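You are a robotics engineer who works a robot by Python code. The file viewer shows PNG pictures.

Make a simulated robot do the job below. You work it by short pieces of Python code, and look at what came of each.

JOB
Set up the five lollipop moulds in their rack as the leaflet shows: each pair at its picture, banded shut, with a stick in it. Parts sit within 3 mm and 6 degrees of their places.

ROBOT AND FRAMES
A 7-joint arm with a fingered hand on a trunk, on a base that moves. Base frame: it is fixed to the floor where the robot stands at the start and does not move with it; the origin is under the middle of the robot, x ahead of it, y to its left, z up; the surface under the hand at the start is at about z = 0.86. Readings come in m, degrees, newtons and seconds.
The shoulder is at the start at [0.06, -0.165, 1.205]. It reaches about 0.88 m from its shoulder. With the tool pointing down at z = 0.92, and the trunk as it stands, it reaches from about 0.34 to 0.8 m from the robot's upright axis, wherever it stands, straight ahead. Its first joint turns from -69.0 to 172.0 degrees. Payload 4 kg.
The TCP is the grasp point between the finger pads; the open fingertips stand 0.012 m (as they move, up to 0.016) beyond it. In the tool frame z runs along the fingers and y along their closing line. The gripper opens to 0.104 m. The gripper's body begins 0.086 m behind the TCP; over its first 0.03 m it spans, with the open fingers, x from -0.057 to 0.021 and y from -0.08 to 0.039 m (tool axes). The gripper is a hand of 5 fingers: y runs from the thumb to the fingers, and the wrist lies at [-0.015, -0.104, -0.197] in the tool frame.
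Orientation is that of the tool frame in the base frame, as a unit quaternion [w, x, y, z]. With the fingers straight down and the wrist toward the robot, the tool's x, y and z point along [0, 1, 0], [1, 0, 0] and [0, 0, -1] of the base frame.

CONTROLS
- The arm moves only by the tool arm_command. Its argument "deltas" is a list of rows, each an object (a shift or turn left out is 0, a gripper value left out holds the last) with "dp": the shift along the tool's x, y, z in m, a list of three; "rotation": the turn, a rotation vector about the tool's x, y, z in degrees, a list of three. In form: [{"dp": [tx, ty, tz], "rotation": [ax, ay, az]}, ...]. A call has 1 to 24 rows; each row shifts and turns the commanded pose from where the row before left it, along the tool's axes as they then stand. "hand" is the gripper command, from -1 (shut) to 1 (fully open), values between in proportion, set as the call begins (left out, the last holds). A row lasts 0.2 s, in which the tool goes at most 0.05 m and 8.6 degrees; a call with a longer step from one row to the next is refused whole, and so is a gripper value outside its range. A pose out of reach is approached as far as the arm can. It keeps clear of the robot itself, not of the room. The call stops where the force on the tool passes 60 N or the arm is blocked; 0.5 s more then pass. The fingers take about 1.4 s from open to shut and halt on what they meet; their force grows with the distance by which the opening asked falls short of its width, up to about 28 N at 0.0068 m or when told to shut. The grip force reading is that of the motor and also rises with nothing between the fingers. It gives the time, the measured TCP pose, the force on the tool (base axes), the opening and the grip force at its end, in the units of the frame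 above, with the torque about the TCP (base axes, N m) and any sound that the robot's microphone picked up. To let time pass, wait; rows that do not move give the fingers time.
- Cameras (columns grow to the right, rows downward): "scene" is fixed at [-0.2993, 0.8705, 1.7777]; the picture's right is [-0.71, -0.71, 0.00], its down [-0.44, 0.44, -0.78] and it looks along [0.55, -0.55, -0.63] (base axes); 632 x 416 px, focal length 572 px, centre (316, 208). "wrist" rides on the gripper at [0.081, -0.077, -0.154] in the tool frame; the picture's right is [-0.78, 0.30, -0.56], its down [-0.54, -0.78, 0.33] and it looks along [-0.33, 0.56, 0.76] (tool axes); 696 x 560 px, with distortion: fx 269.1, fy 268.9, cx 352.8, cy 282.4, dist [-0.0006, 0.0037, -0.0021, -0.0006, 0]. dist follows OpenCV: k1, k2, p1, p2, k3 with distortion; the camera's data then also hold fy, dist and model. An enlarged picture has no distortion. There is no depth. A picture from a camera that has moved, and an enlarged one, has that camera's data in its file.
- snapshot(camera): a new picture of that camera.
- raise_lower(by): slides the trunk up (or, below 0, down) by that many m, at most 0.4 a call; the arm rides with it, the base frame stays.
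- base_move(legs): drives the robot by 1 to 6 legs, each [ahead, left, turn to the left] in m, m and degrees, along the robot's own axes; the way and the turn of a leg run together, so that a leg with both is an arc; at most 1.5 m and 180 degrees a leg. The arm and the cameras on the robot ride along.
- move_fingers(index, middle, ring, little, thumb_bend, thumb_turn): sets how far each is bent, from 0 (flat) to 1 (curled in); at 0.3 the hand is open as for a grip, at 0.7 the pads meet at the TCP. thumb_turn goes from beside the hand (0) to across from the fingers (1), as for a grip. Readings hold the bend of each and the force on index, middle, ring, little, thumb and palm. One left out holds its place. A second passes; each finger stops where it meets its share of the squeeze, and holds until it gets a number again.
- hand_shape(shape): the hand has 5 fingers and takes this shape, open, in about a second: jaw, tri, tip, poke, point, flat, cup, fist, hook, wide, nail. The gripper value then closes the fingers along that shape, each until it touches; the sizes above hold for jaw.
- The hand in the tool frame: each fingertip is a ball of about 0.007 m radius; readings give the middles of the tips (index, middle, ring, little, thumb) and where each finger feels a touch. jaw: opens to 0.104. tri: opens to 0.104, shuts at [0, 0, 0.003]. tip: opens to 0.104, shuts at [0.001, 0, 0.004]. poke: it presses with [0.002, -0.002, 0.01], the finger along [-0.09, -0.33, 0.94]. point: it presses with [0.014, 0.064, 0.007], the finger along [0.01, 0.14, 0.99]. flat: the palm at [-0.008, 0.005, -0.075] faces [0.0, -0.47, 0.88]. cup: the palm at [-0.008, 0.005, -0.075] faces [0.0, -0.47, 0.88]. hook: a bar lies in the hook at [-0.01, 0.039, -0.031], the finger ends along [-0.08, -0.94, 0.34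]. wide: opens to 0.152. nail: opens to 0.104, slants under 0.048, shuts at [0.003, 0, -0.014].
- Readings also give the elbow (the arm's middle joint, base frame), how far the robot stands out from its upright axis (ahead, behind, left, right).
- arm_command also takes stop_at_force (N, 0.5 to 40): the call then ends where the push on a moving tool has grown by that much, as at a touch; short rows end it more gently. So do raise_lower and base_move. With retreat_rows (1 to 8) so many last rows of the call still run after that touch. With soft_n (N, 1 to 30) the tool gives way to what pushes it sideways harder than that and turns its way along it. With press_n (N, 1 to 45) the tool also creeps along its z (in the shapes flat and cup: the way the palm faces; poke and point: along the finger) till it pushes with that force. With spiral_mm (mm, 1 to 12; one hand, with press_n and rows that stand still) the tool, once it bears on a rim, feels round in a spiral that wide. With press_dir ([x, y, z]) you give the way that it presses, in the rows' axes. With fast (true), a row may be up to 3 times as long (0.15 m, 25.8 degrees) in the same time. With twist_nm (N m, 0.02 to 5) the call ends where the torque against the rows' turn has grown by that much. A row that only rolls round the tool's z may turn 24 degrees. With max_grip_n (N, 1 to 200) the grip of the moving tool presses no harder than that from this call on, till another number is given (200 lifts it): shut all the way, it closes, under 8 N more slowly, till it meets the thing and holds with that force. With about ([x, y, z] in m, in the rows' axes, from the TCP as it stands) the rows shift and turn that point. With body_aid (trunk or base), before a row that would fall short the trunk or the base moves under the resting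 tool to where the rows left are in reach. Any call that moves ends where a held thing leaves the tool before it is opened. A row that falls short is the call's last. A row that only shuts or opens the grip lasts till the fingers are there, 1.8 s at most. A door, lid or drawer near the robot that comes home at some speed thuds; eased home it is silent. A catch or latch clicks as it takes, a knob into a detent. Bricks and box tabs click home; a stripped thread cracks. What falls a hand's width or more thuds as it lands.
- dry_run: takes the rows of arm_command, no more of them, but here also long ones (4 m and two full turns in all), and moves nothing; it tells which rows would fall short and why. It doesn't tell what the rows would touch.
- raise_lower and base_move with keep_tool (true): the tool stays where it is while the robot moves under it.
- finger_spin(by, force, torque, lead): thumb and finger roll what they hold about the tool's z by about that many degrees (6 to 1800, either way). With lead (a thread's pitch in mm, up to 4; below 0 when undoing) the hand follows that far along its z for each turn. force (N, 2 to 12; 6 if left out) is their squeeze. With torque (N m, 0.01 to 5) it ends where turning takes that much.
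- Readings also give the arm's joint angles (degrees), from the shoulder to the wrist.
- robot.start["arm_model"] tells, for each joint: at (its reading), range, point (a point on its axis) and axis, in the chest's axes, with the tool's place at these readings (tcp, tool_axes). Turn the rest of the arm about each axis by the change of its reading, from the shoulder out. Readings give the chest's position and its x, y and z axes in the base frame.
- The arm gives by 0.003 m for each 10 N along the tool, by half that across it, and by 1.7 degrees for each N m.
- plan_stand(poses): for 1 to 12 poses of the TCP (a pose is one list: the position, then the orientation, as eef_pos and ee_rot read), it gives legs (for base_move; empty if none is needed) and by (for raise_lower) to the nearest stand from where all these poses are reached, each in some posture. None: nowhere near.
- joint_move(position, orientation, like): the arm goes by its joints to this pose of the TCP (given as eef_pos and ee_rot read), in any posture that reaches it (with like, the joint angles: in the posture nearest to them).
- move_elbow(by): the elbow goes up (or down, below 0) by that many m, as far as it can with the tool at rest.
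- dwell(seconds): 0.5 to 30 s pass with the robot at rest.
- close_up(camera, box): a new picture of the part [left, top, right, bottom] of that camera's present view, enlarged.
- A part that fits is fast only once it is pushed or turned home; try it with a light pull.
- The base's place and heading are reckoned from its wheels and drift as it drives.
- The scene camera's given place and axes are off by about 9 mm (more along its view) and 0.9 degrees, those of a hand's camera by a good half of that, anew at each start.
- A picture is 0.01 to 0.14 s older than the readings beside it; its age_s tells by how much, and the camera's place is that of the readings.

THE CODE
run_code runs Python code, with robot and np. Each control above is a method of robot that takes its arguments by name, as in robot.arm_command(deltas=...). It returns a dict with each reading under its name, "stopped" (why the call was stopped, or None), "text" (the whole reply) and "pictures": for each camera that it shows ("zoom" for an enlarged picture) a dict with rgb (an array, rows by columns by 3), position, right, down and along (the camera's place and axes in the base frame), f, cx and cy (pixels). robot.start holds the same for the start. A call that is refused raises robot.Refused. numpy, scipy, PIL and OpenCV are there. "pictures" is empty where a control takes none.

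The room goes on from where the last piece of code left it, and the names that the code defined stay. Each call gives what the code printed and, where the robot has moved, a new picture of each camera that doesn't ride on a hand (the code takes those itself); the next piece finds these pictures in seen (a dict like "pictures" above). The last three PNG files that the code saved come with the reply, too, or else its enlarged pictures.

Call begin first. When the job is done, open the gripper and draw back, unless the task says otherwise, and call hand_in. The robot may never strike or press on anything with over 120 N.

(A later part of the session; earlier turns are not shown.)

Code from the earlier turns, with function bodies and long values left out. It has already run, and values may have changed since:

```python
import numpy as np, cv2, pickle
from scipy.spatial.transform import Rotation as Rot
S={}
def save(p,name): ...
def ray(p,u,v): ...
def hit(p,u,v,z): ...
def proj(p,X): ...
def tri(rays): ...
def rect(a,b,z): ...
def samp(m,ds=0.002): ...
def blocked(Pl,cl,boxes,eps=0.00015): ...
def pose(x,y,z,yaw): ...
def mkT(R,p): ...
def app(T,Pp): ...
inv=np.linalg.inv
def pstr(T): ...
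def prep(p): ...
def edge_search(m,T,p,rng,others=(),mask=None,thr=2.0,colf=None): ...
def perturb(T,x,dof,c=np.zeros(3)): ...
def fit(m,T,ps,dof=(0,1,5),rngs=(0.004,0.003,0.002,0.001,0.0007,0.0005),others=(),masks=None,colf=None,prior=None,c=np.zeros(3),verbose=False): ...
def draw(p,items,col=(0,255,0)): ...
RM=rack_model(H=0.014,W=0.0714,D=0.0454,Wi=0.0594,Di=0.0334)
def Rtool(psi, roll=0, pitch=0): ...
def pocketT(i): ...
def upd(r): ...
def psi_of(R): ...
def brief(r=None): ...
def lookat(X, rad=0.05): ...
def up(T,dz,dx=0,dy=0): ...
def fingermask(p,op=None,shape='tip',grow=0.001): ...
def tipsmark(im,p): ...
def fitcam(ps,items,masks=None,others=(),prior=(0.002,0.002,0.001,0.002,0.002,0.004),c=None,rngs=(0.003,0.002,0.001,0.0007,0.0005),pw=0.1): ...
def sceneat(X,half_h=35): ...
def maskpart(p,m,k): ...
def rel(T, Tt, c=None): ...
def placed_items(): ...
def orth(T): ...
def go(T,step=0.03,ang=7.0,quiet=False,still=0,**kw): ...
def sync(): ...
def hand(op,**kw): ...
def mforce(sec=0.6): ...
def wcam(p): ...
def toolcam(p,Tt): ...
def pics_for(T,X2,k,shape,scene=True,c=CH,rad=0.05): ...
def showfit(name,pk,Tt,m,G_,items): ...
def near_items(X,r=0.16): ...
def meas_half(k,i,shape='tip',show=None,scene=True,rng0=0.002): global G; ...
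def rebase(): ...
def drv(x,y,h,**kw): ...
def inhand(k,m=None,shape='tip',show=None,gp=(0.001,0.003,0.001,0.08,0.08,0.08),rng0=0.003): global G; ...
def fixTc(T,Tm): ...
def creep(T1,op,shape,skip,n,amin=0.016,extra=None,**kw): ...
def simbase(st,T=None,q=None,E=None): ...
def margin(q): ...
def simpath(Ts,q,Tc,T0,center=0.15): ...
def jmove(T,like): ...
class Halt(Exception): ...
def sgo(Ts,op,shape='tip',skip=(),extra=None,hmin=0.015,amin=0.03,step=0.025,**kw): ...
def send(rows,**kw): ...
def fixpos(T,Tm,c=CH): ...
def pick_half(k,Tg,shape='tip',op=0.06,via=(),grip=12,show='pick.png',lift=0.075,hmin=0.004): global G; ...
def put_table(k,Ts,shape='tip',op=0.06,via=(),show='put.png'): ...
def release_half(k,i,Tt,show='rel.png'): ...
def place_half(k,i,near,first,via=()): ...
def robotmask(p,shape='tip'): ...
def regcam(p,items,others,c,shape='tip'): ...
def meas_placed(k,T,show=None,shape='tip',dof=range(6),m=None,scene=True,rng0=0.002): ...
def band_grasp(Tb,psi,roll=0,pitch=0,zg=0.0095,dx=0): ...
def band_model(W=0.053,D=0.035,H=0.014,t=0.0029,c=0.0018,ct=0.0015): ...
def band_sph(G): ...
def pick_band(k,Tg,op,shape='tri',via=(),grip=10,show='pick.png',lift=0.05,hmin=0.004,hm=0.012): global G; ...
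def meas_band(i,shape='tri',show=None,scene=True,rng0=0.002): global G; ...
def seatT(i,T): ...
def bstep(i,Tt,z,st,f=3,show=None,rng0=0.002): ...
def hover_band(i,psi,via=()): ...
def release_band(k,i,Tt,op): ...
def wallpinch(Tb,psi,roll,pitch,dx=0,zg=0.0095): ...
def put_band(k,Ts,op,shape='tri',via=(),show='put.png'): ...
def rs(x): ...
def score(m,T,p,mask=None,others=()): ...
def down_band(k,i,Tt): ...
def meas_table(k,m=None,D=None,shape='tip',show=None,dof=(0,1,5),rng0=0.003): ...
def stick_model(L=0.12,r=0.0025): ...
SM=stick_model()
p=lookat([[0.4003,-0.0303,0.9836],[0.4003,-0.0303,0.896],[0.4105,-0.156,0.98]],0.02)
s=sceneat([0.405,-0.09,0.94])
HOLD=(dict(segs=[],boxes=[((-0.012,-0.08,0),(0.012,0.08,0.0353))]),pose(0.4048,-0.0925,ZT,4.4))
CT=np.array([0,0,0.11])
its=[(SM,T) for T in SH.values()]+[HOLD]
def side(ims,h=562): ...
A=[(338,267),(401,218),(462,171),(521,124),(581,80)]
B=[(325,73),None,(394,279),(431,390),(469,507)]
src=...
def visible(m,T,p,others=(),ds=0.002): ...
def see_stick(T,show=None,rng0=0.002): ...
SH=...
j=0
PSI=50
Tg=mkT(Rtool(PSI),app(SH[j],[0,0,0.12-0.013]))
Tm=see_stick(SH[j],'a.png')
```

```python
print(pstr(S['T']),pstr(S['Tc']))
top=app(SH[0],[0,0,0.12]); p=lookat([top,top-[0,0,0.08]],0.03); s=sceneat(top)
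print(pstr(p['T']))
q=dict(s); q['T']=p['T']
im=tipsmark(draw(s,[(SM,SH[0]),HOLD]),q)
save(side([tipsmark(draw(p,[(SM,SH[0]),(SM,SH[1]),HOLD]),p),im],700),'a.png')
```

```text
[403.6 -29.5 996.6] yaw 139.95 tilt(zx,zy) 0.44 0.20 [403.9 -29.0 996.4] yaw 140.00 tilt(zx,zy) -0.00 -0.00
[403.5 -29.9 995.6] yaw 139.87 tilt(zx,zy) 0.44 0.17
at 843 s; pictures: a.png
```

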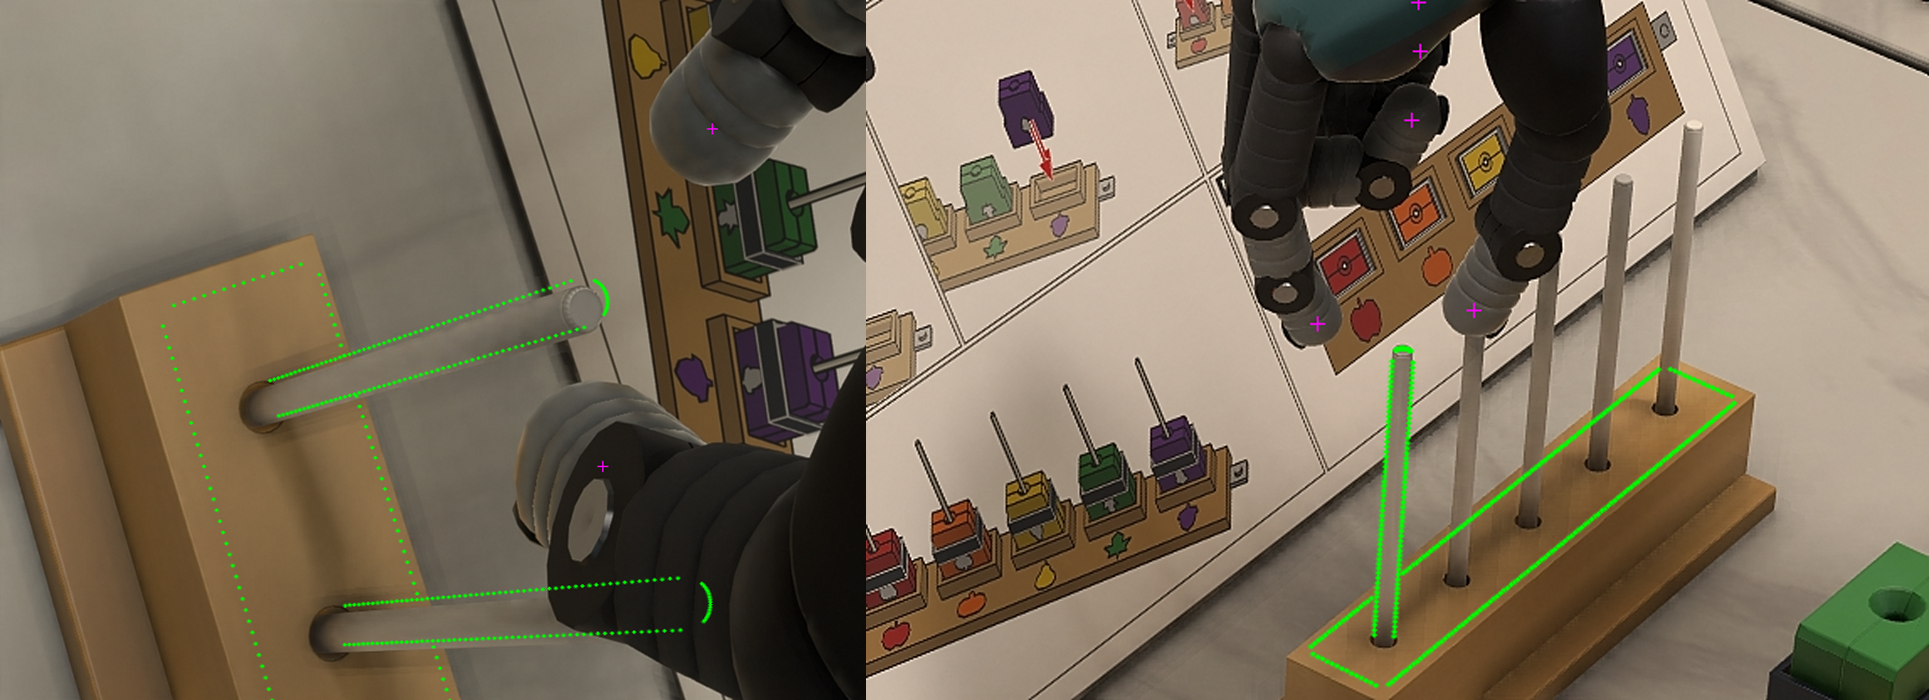

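```python
def toward(Tg,dz,gain=0.5,**kw):
    T=Tg.copy(); T[:2,3]=S['Tc'][:2,3]+gain*(Tg[:2,3]-S['Tc'][:2,3]); T[2,3]+=dz
    r=go(T,quiet=True,**kw)
    if r['stopped']: raise Halt('stopped')
Tg=mkT(Rtool(PSI),app(SH[j],[0,0,0.12-0.013])+Rtool(PSI)@[0.0003,0.0005,0])
for dz,g in [(0.016,0.5),(0.007,0.6),(0.0,0.6)]:
    toward(Tg,dz,g,step=0.004,stop_at_force=2.5)
    Tm=see_stick(SH[j],'a.png'); fixpos(SH[j],Tm,CT); print(rel(S['Tc'],Tg),rel(S['T'],Tg))
```

```text
stick top in tool [ 1.2 -0.8  3. ] (95, 0.039) 83
[ -1.51   0.34 -16.    -0.    -0.    -0.  ] [ -0.75   0.31 -14.2   -0.29  -0.14   0.05]
  stick top in tool [ 0.8 -0.9 -6. ] (94, 0.052) 84
[-1.13  0.44 -7.   -0.    0.    0.  ] [ 0.28  0.   -5.9  -0.44 -0.21  0.05]
  stick top in tool [  0.3  -0.8 -13. ] (96, 0.049) 87
[-0.62  0.32  0.    0.   -0.   -0.  ] [ 0.15 -1.3   0.4  -0.18 -0.18  0.05]
at 846 s; pictures: scene, a.png
```

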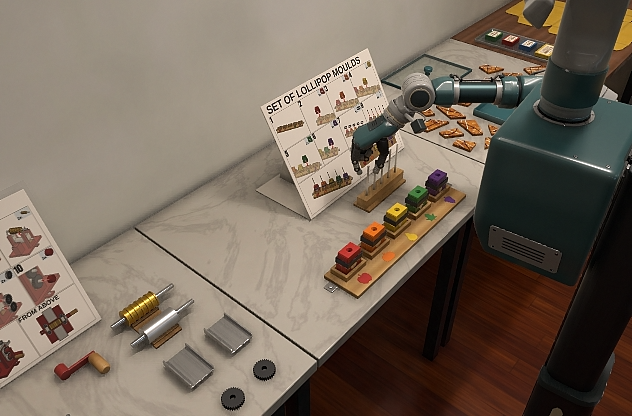

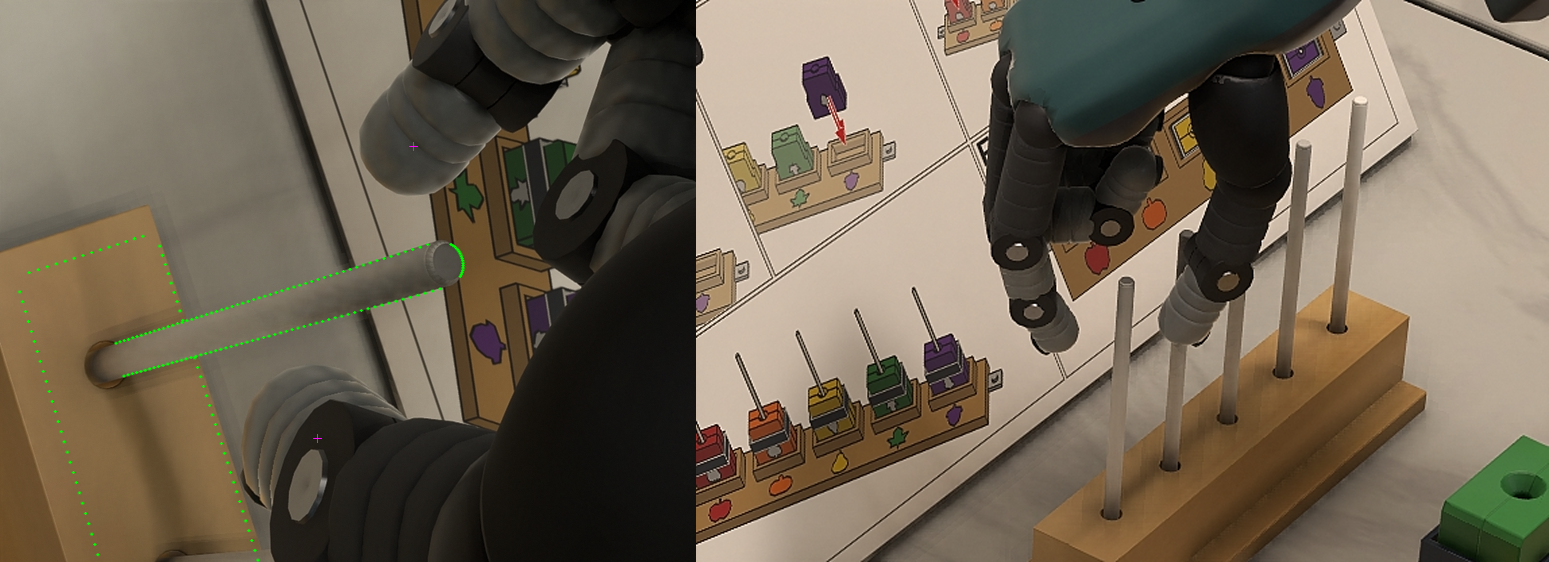

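```python
send([{},{},{}],hand=-1,max_grip_n=6); r=upd(robot.dwell(seconds=1.0)); brief(); print(r['fingertips'],r.get('touch'))
top=app(SH[0],[0,0,0.12]); p=toolcam(lookat([top,top-[0,0,0.08]],0.02),S['Tc']); s=sceneat(top)
save(side([tipsmark(draw(p,[(SM,SH[0]),HOLD]),p),draw(s,[(SM,SH[0]),HOLD])],700),'a.png')
```

```text
t 848.6 p [398.8 -29.6 970.1] psi 50.0 z [ 0.008  0.003 -1.   ] F [0.8, 0.9, 0.5] open 0.0013 ff [2.8, 0.0, 0.1, 0.0, 3.0, 0.0]  
[[0.0009, 0.0062, 0.0036], [-0.0084, -0.0031, -0.054], [-0.0249, -0.0058, -0.0627], [-0.0364, -0.0069, -0.0665], [-0.0005, -0.0114, 0.003]] [[0.0014, -0.0003, 0.0044], None, None, None, [0.001, -0.0046, 0.0031]]
at 849 s; pictures: scene, a.png
```

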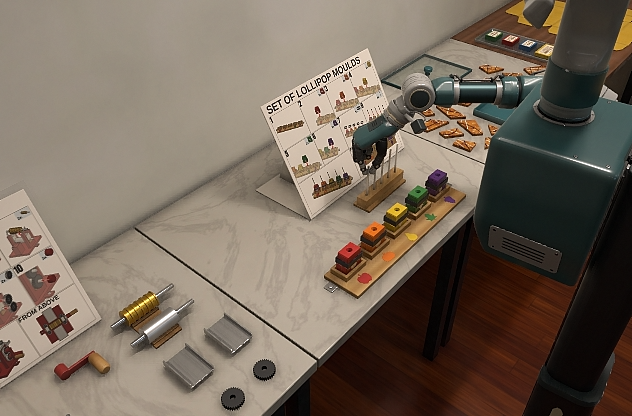

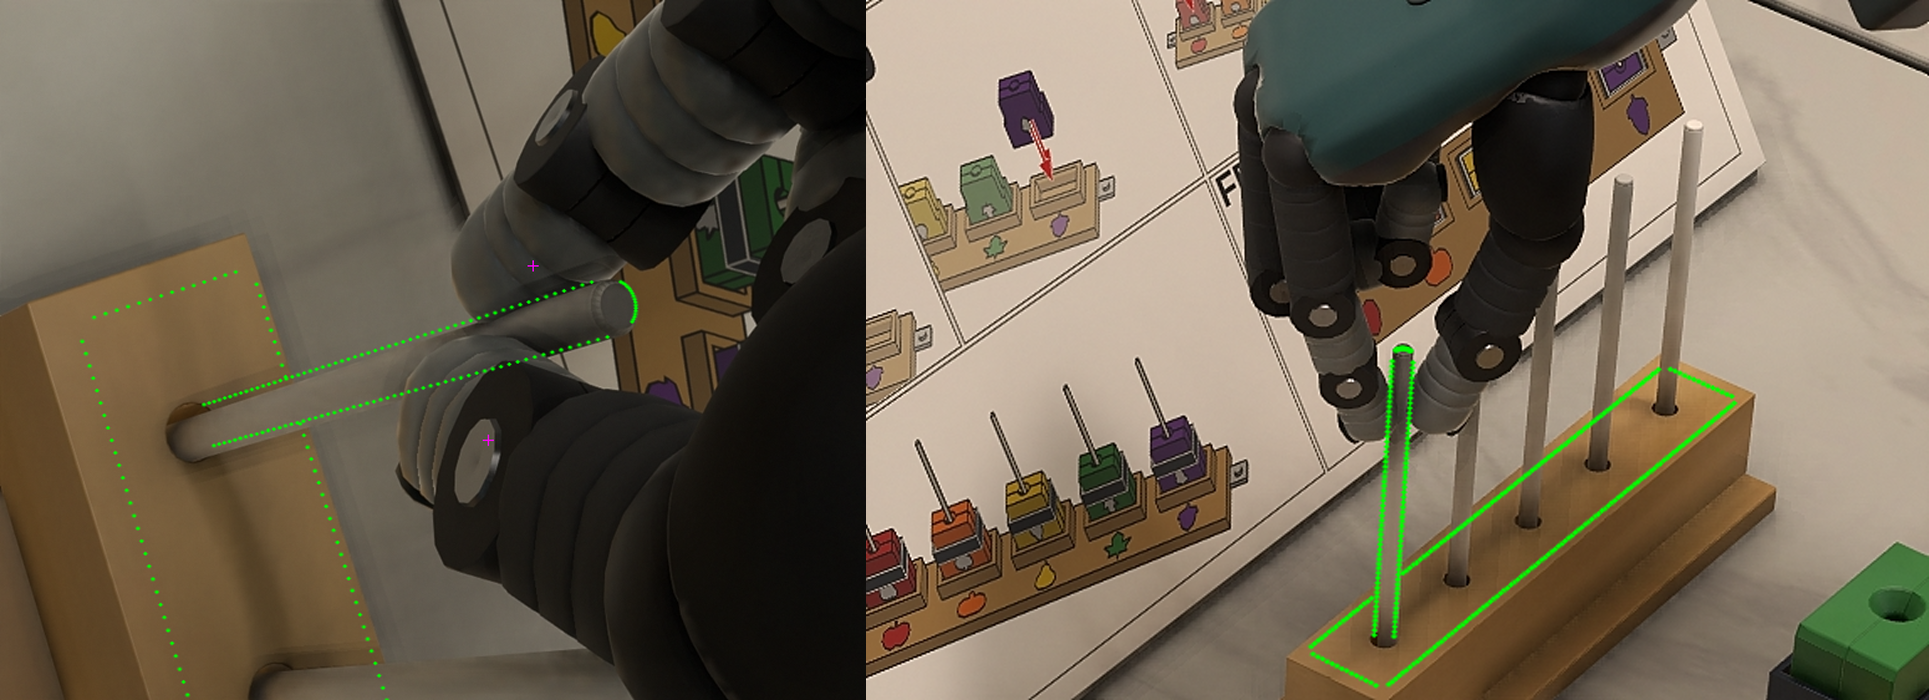

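```python
G=inv(S['Tc'])@SH[0]
r=go(up(S['Tc'],0.018),step=0.004,stop_at_force=4)
r=go(up(S['Tc'],0.032),step=0.006,stop_at_force=4); print(r['fingertips'],r.get('touch'))
T=S['T']@G; p=lookat([app(T,[0,0,0.12]),app(T,[0,0,0])],0.025); s=sceneat(app(T,[0,0,0.055]))
save(side([tipsmark(draw(p,[(SM,T),HOLD]),p),draw(s,[(SM,T),HOLD])],700),'a.png')
```

```text
t 850.1 p [400.4 -28.2 988.1] psi 49.8 z [ 0.009  0.001 -1.   ] F [0.2, -0.9, 0.7] open 0.0002 ff [4.3, 0.0, 0.0, 0.1, 4.2, 0.0]  
t 851.8 p [ 400.9  -29.  1019.3] psi 49.8 z [ 0.007  0.002 -1.   ] F [0.1, 0.2, -0.5] open 0.002 ff [4.6, 0.0, 0.0, 0.0, 4.6, 0.0]  
[[0.0023, 0.005, 0.0042], [-0.009, -0.0014, -0.0577], [-0.0252, -0.0049, -0.0636], [-0.037, -0.0063, -0.0698], [-0.0005, -0.0114, 0.003]] [[0.0018, 0.0, 0.0046], None, None, None, [0.001, -0.0048, 0.0031]]
at 852 s; pictures: scene, a.png
```

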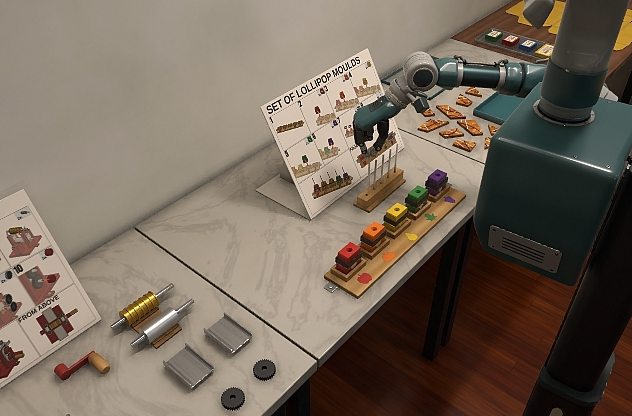

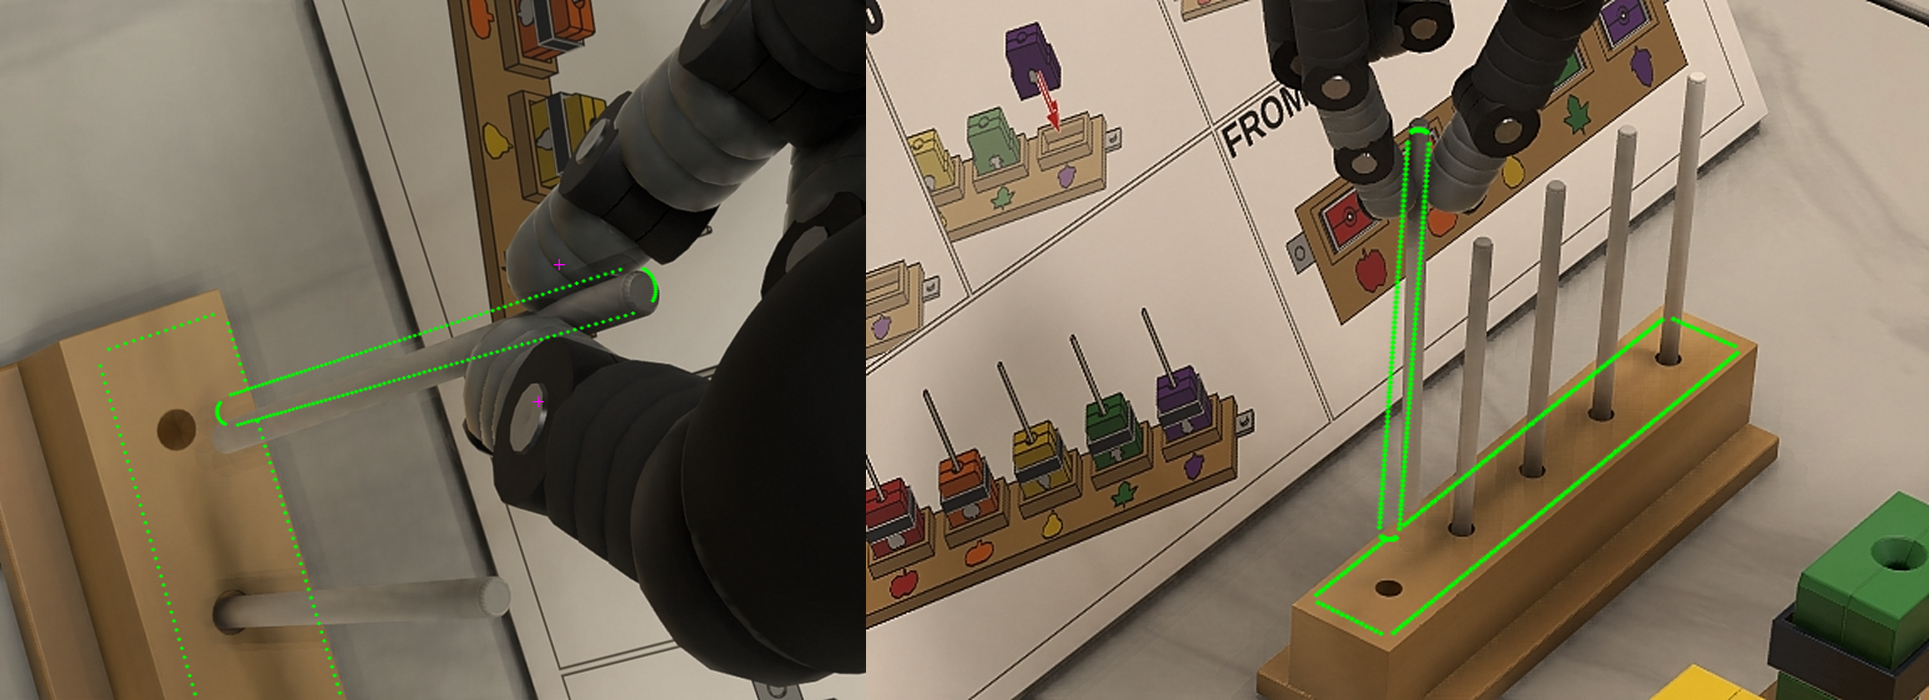

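```python
src='''
CP=np.array([0,0,0.104])
def stick_sph(G): return np.c_[app(G,[(0,0,z) for z in np.linspace(0.003,0.09,12)]),np.full(12,0.005)]
def escore(T,p,mask,others):
    Pl,Tl=visible(SM,T,p,others); uv=proj(p,app(T,Pl)); t=proj(p,app(T,Pl+Tl*0.0005))-uv; t/=np.linalg.norm(t,axis=1)[:,None]; nn=np.c_[-t[:,1],t[:,0]]
    h,w=mask.shape; ok=(uv[:,0]>3)&(uv[:,0]<w-4)&(uv[:,1]>3)&(uv[:,1]<h-4); ok[ok]&=mask[uv[ok,1].astype(int),uv[ok,0].astype(int)]>0
    if not ok.any(): return 0
    f=prep(p); g=lambda q: cv2.remap(f,q[ok,0:1].astype(np.float32),q[ok,1:2].astype(np.float32),cv2.INTER_LINEAR)[:,0]
    return np.sqrt(np.minimum(np.linalg.norm(g(uv+1.8*nn)-g(uv-1.8*nn),axis=1),25)).sum()
def tilt_search(T,ps,ms,others,rng=6,st=0.5):
    best=(-1,T)
    for a in np.arange(-rng,rng+0.01,st):
        for b in np.arange(-rng,rng+0.01,st):
            T2=perturb(T,np.radians([a,b]),(3,4),CP); e=sum(escore(T2,p,m,others) for p,m in zip(ps,ms))
            if e>best[0]: best=(e,T2)
    return best[1]
def funnel(i): return app(pocketT(i),[0,0,0.058])
def meas_stick(i,show=None,search=0,rng0=0.0015):
    global G
    T=S['Tc']@G; f=funnel(i); items=near_items(f)+[(SM,t) for t in STK.values()]
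    p=lookat([app(T,[0,0,0.115]),app(T,[0,0,0]),f,f-[0,0,0.05]],0.03); s=sceneat((app(T,[0,0,0.05])*2+f)/3,42)
    mp=fingermask(p,grow=-0.001); ms=robotmask(s)
    fx=[o for o in items if np.linalg.norm(o[1][:2,3]-f[:2])<0.02 or o[0] is RM]
    p,mw,e0=regcam(p,fx,[o for o in items if not any(o is a for a in fx)]+[(SM,T)],f)
    T=p['T']@G
    if search: T=tilt_search(T,[p,s],[mp,ms],items,search)
    T,e=fit(SM,T,[p,s],masks=[mp,ms],dof=(0,1,2,3,4),others=items,rngs=(rng0,0.001,0.0007,0.0005),c=CP,prior=(0.001,0.001,0.0015,0.05,0.05,0.05))
    G=inv(p['T'])@T; S['Tv']=p['T']; rebase(); b=(T[:3,3]-f)*1000
    print('  tip',b.round(1),'tilt',np.degrees(T[:2,2]).round(2),'pinch in tool',(app(G,CP)*1000).round(1),e0,e,'F',S['r']['ft_force'],'ff',S['r']['finger forces'][0],S['r']['finger forces'][4],'ix',S['r']['fingertips'][0][0])
    if show: save(side([draw(q,[(SM,T)]+fx) for q in (p,s)],640),show)
    return T
def upright(psi):
    # tool orientation with heading psi that makes the held stick plumb
    R=Rtool(psi); a=R@G[:3,2]; v=np.cross(a,[0,0,1.]); n=np.linalg.norm(v)
    return (Rot.from_rotvec(v/n*np.arcsin(n)).as_matrix() if n>1e-9 else np.eye(3))@R
def tipat(R,X): return mkT(R,np.array(X)-R@G[:3,3])
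'''
open('helpers23.py','w').write(src); exec(src)
STK={}
ps=[toolcam(p,p['T']),s]; T=tilt_search(p['T']@G,ps,[fingermask(p,grow=-0.001),robotmask(s)],[HOLD]); G=inv(p['T'])@T; print(pstr(T),pstr(G))
go(up(S['Tc'],0.05),step=0.015,quiet=True)
R=upright(75); Th=tipat(R,funnel(0)+[0,0,0.022])
sgo([up(S['Tc'],0,-0.03,0.06),Th],0.005,skip=['sticks'],extra=stick_sph(G),hmin=0.012)
sync(); T=meas_stick(0,'a.png',search=3)
```

```text
[398.6 -33.3 912.9] yaw -0.20 tilt(zx,zy) 0.60 1.86 [-0.6 -4.8 106.9] yaw 140.01 tilt(zx,zy) 0.53 2.17
  sgo hand 19 arm 155 (now 157) q [ 41.  42. -47. 132.  63. -76.   5.]
  tip [-1.4  0.8 22.5] tilt [ 0.41 -0.15] pinch in tool [ 0.1 -1.5  2.8] (584, 0.153) (376, 0.021) F [-0.1, -0.6, -0.5] ff 4.6 4.6 ix 0.0023
at 856 s; pictures: scene, a.png
```

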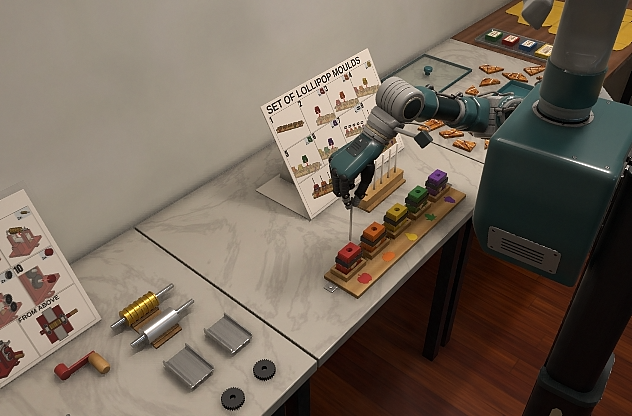

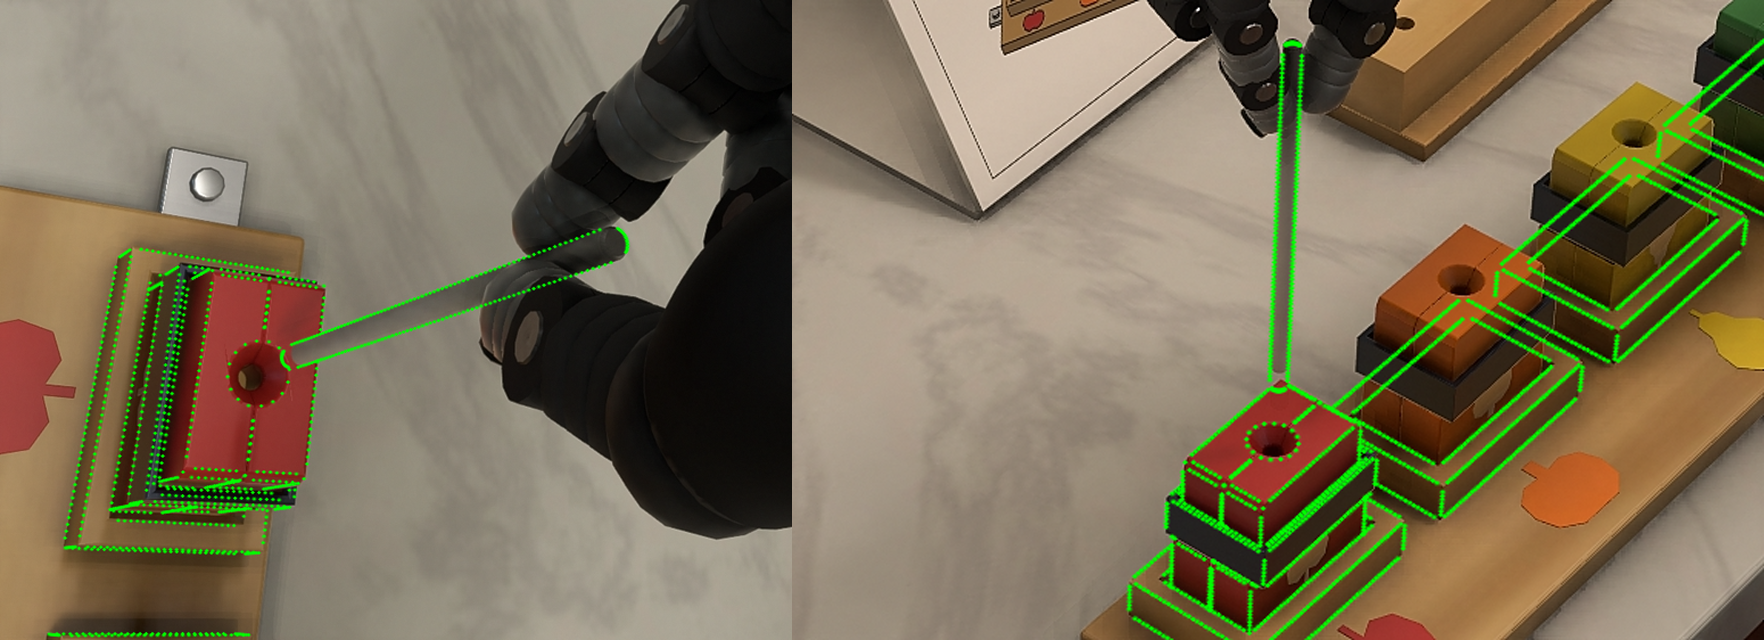

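```python
def step_stick(i,z,gain=0.5,show=None,f=2.0,st=0.003,rot=False):
    T=S['Tc']@G; fn=funnel(i); X=T[:3,3].copy(); X[:2]+=gain*(fn[:2]-X[:2]); X[2]=fn[2]+z
    R=upright(psi_of(S['Tc'][:3,:3])) if rot else S['Tc'][:3,:3]
    r=go(tipat(R,X),step=st,quiet=True,stop_at_force=f)
    return r,meas_stick(i,show)
for z in (0.010,0.002,-0.008):
    r,T=step_stick(0,z,0.5,'a.png')
    if r['stopped']: break
```

```text
tip [-0.2 -0.4 12.7] tilt [ 0.35 -0.09] pinch in tool [ 1.8 -3.  -0.4] (510, 0.117) (377, 0.05) F [-0.2, 0.5, 0.5] ff 4.6 4.6 ix 0.0023
  tip [-0.  -0.4  1.9] tilt [0.02 0.25] pinch in tool [ 1.6 -2.8 -0.2] (554, 0.13) (382, 0.017) F [-0.4, -0.3, -0.3] ff 4.6 4.7 ix 0.0023
  tip [-1.2 -0.2 -9. ] tilt [0.57 0.14] pinch in tool [ 2.1 -2.9 -0.4] (557, 0.102) (342, 0.022) F [-0.7, 0.1, 0.8] ff 2.4 2.4 ix 0.0025
at 860 s; pictures: scene, a.png
```

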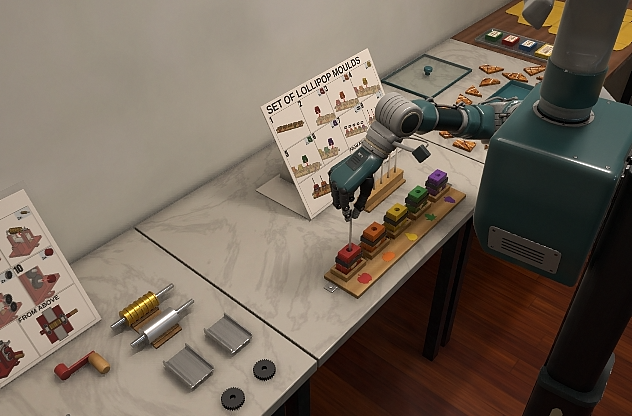

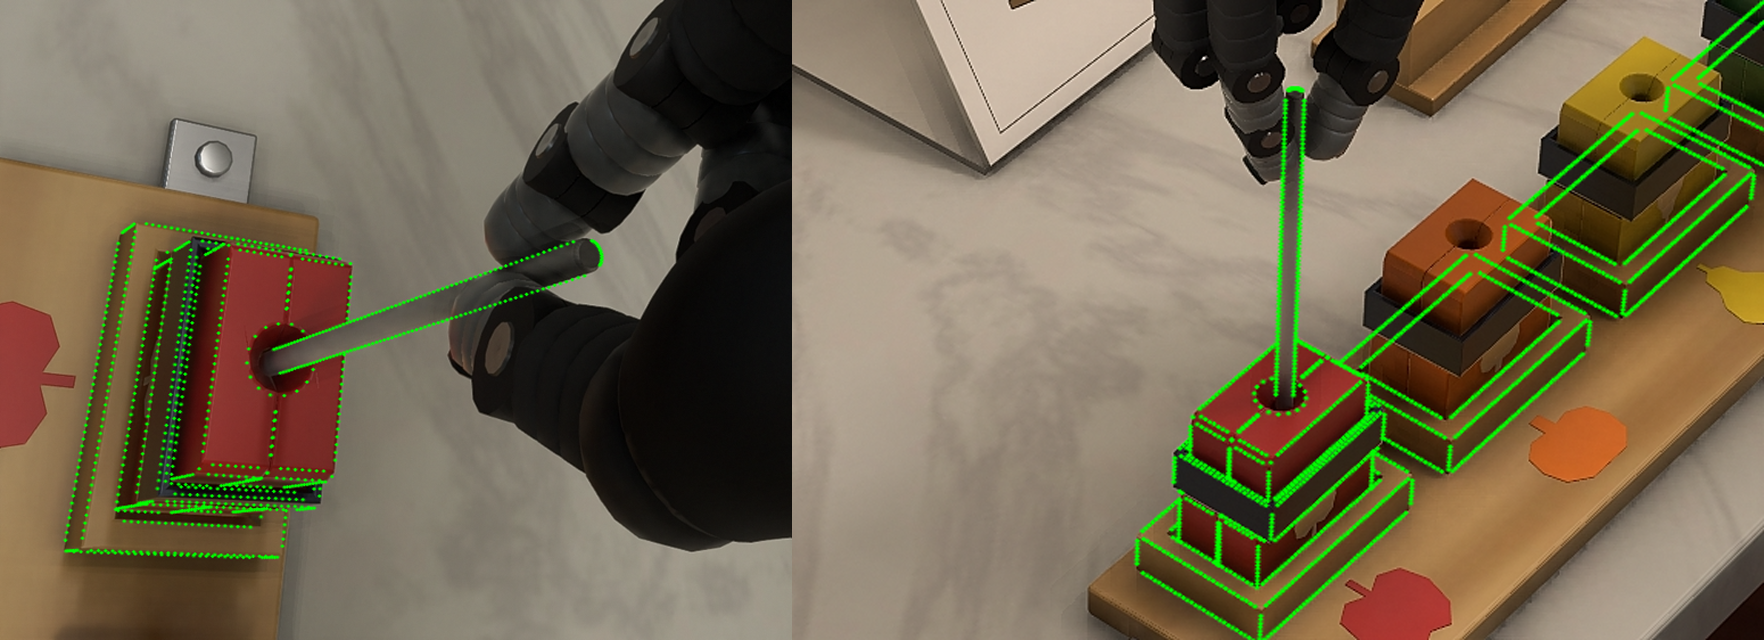

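```python
for z in (-0.018,-0.028,-0.035):
    r,T=step_stick(0,z,0.3,'a.png',st=0.0025)
    if r['stopped']: break
print(r['fingertips'],r.get('touch'))
```

```text
tip [ -0.8  -0.  -19.5] tilt [0.87 0.25] pinch in tool [ 1.7 -2.4  0.3] (558, 0.109) (327, 0.038) F [-0.9, -0.8, -0.4] ff 2.6 2.5 ix 0.0025
  tip [ -0.7  -0.2 -26.6] tilt [0.85 0.48] pinch in tool [ 1.6 -2.3  0.4] (555, 0.105) (308, 0.012) F [-0.2, -0.4, 0.5] ff 2.5 2.7 ix 0.0025
  tip [ -0.8  -0.4 -36.3] tilt [1.9 0.4] pinch in tool [ 0.9 -1.7  1.7] (550, 0.138) (294, 0.038) F [1.2, -0.4, 0.4] ff 2.5 2.6 ix 0.0025
[[0.0025, 0.0059, 0.0037], [-0.0092, -0.0035, -0.0541], [-0.0246, -0.0058, -0.0624], [-0.036, -0.0067, -0.0673], [0.0011, -0.0113, 0.0026]] [[-0.0006, 0.0006, 0.0032], None, None, None, [0.0, -0.0047, 0.0027]]
at 864 s; pictures: scene, a.png
```

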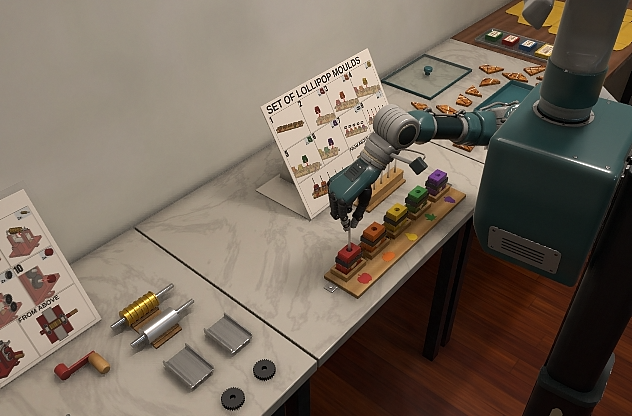

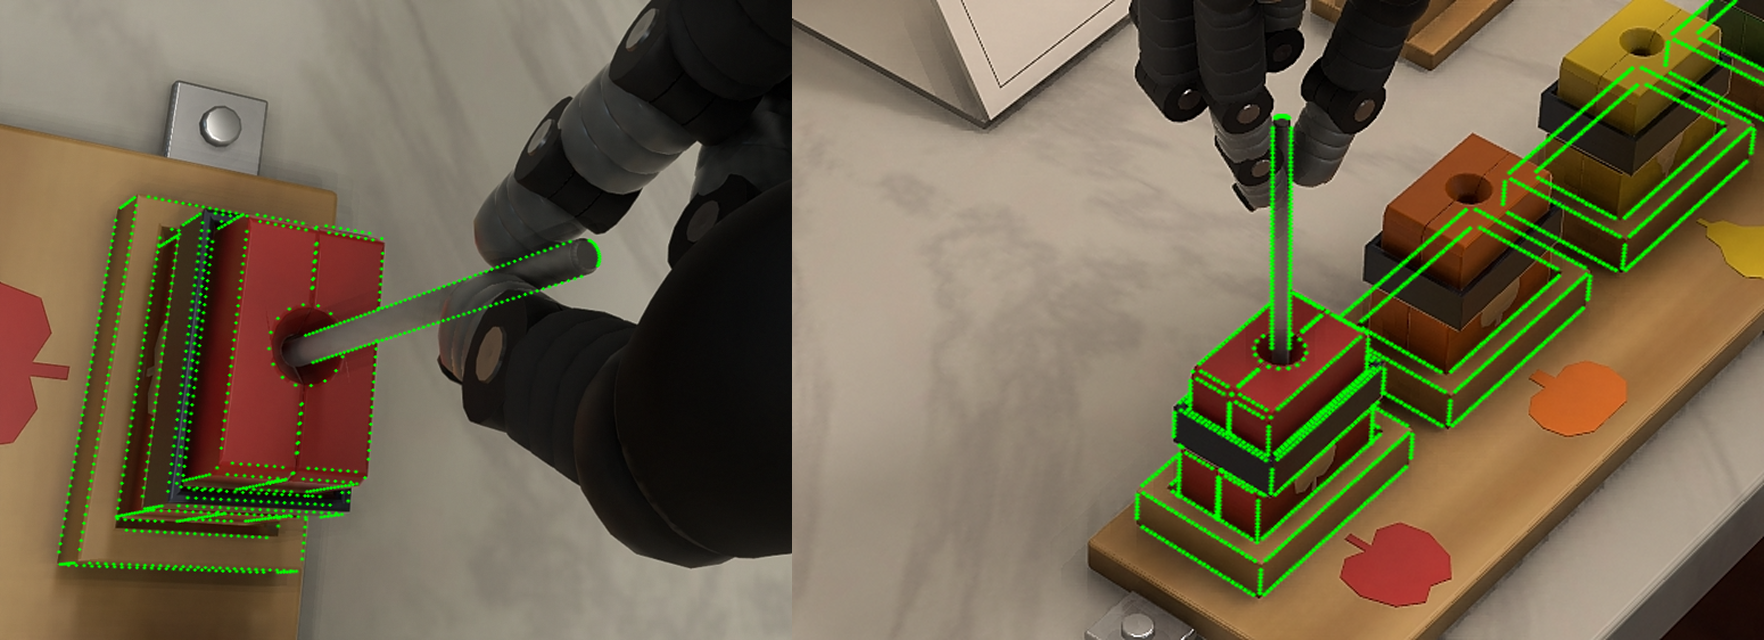

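```python
def push_stick(i,z,gain=0.5,show=None,f=1.5,st=0.0015):
    T=S['Tc']@G; fn=funnel(i); P_=app(T,CP); d=gain*(fn[:2]-P_[:2])
    r=go(up(S['Tc'],fn[2]+z-T[2,3],*d),step=st,quiet=True,stop_at_force=f)
    return r,meas_stick(i,show)
r,T=push_stick(0,-0.043,0.5,'a.png'); print(mforce(1.0))
```

```text
t 864.9 p [274.6 180.5 999.1] psi 75.0 z [ 0.008  0.041 -0.999] F [-0.7, -0.4, 0.0] open 0.0009 ff [2.6, 0.0, 0.1, 0.0, 2.7, 0.1] STOP stopped in row 3: the force on the tool changed by as much as was asked; the commanded pose now lies on the row's line, as far along as the tool got 
  tip [ -1.   -0.6 -36.7] tilt [2.19 0.83] pinch in tool [ 0.2 -1.3  1.3] (547, 0.128) (291, 0.021) F [-0.7, -0.4, 0.0] ff 2.6 2.7 ix 0.0025
[-0.08 -0.17 -0.19]
at 866 s; pictures: scene, a.png
```

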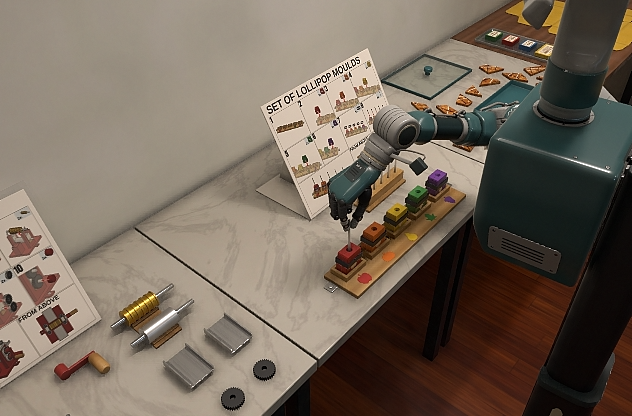

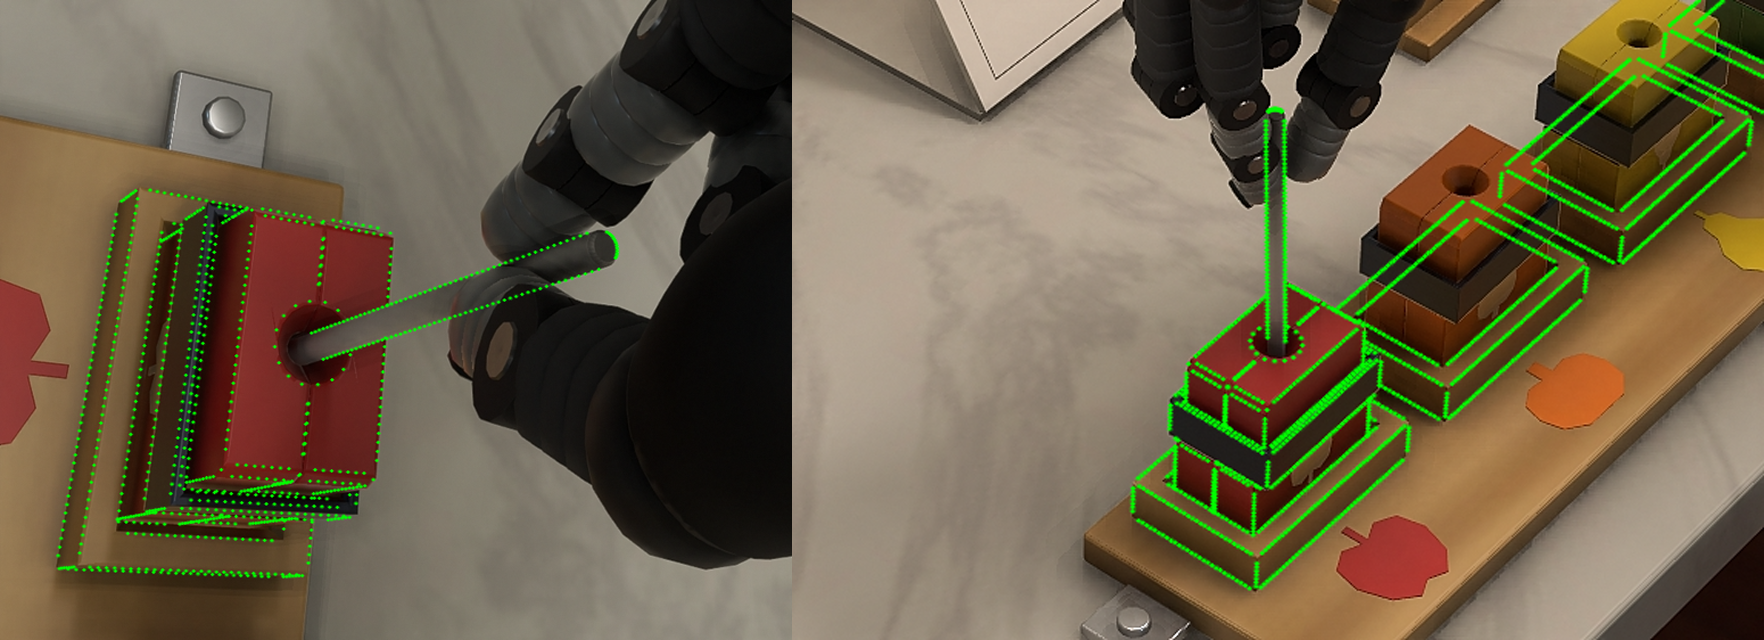

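```python
r,T=push_stick(0,-0.042,0.9,'a.png',f=2.5,st=0.001); print(mforce(1.0))
```

```text
t 867.6 p [272.9 177.8 997.8] psi 75.0 z [ 0.008  0.041 -0.999] F [0.3, 0.5, 1.6] open 0.0005 ff [4.2, 0.1, 0.0, 0.0, 4.5, 0.0] STOP stopped in row 6: the force on the tool changed by as much as was asked; the commanded pose now lies on the row's line, as far along as the tool got 
  tip [ -3.8  -2.1 -36.7] tilt [2.39 0.79] pinch in tool [-0.5 -1.5  0.9] (535, 0.134) (258, 0.026) F [0.3, 0.5, 1.6] ff 4.2 4.5 ix 0.0007
[0.07 0.16 1.3 ]
at 869 s; pictures: scene, a.png
```

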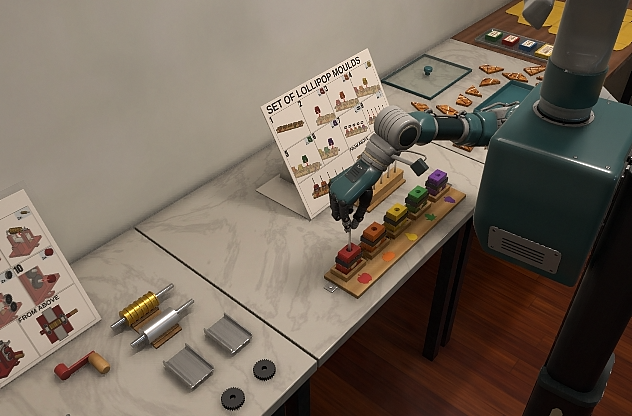

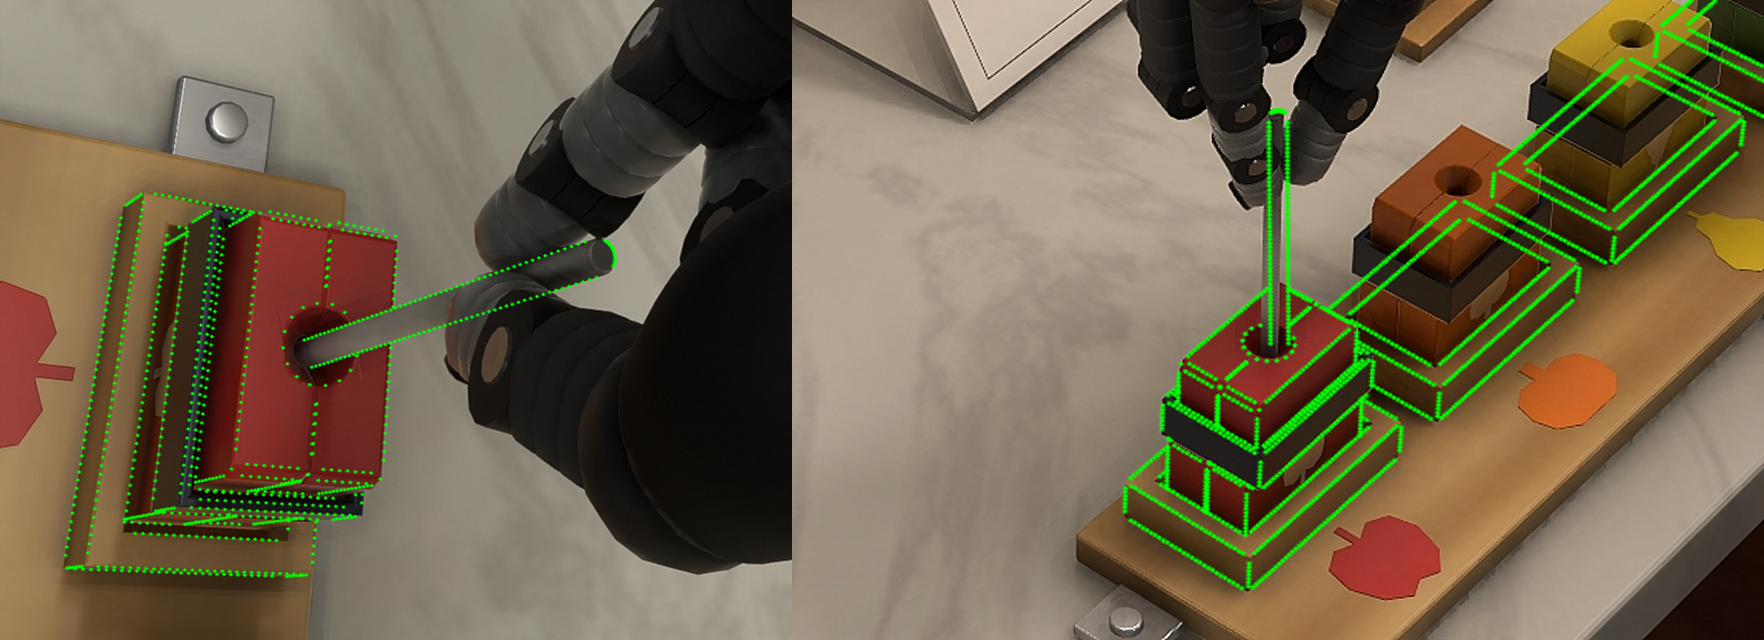

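```python
src='''
def meas_standing(i,show=None,T=None):
    f=funnel(i); T=mkT(np.eye(3),f-[0,0,0.037]) if T is None else T
    items=near_items(f)+[(SM,t) for k,t in STK.items() if k!='s%d'%i]
    p=lookat([app(T,[0,0,0.12]),f,f-[0,0,0.05]],0.03); s=sceneat(f+[0,0,0.02],42)
    mp=fingermask(p,grow=0.0); ms=robotmask(s)
    fx=[o for o in items if np.linalg.norm(o[1][:2,3]-f[:2])<0.02 or o[0] is RM]
    p,mw,e0=regcam(p,fx,[o for o in items if not any(o is a for a in fx)]+[(SM,T)],f); best=(-1,)
    for a in np.arange(-4,4.01,0.5):
        for b in np.arange(-4,4.01,0.5):
            T2=perturb(T,np.radians([a,b]),(3,4),np.array([0,0,0.015])); e=escore(T2,p,mp,items)+escore(T2,s,ms,items)
            if e>best[0]: best=(e,T2)
    bb=(-1,)
    for dz in (-0.002,0,0.002):
        T,e=fit(SM,up(best[1],dz),[p,s],masks=[mp,ms],dof=(0,1,2,3,4),others=items,rngs=(0.0015,0.001,0.0007,0.0005),c=np.array([0,0,0.04]),prior=(0.001,0.001,0.003,0.05,0.05,0.05))
        sc2=escore(T,p,mp,items)+escore(T,s,ms,items)
        if sc2>bb[0]: bb=(sc2,T,e)
    T=bb[1]; STK['s%d'%i]=T
    print('  stick',i,'foot',((T[:3,3]-f)*1000).round(1),'top',((app(T,[0,0,0.12])-f)*1000).round(1),'tilt',np.degrees(T[:2,2]).round(2),e0,bb[2])
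    if show: save(side([draw(q,[(SM,T)]+fx) for q in (p,s)],640),show)
    return T
def release_stick(i,show='rel.png'):
    hand(0.012); hand(0.024); brief()
    r=go(up(S['Tc'],0.036),step=0.006,quiet=True,stop_at_force=3)
    return meas_standing(i,show)
'''
open('helpers24.py','w').write(src); exec(src)
T=release_stick(0)
```

```text
t 870.8 p [272.8 177.9 997.3] psi 75.0 z [ 0.01   0.041 -0.999] F [-0.5, 0.0, 0.7] open 0.0236 ff [0.1, 0.0, 0.1, 0.0, 0.0, 0.0]  
  stick 0 foot [ -0.4   0.6 -36.8] top [ 3.6 -2.8 83. ] tilt [ 1.91 -1.59] (554, 0.129) (335, 0.011)
at 873 s; pictures: scene, rel.png
```

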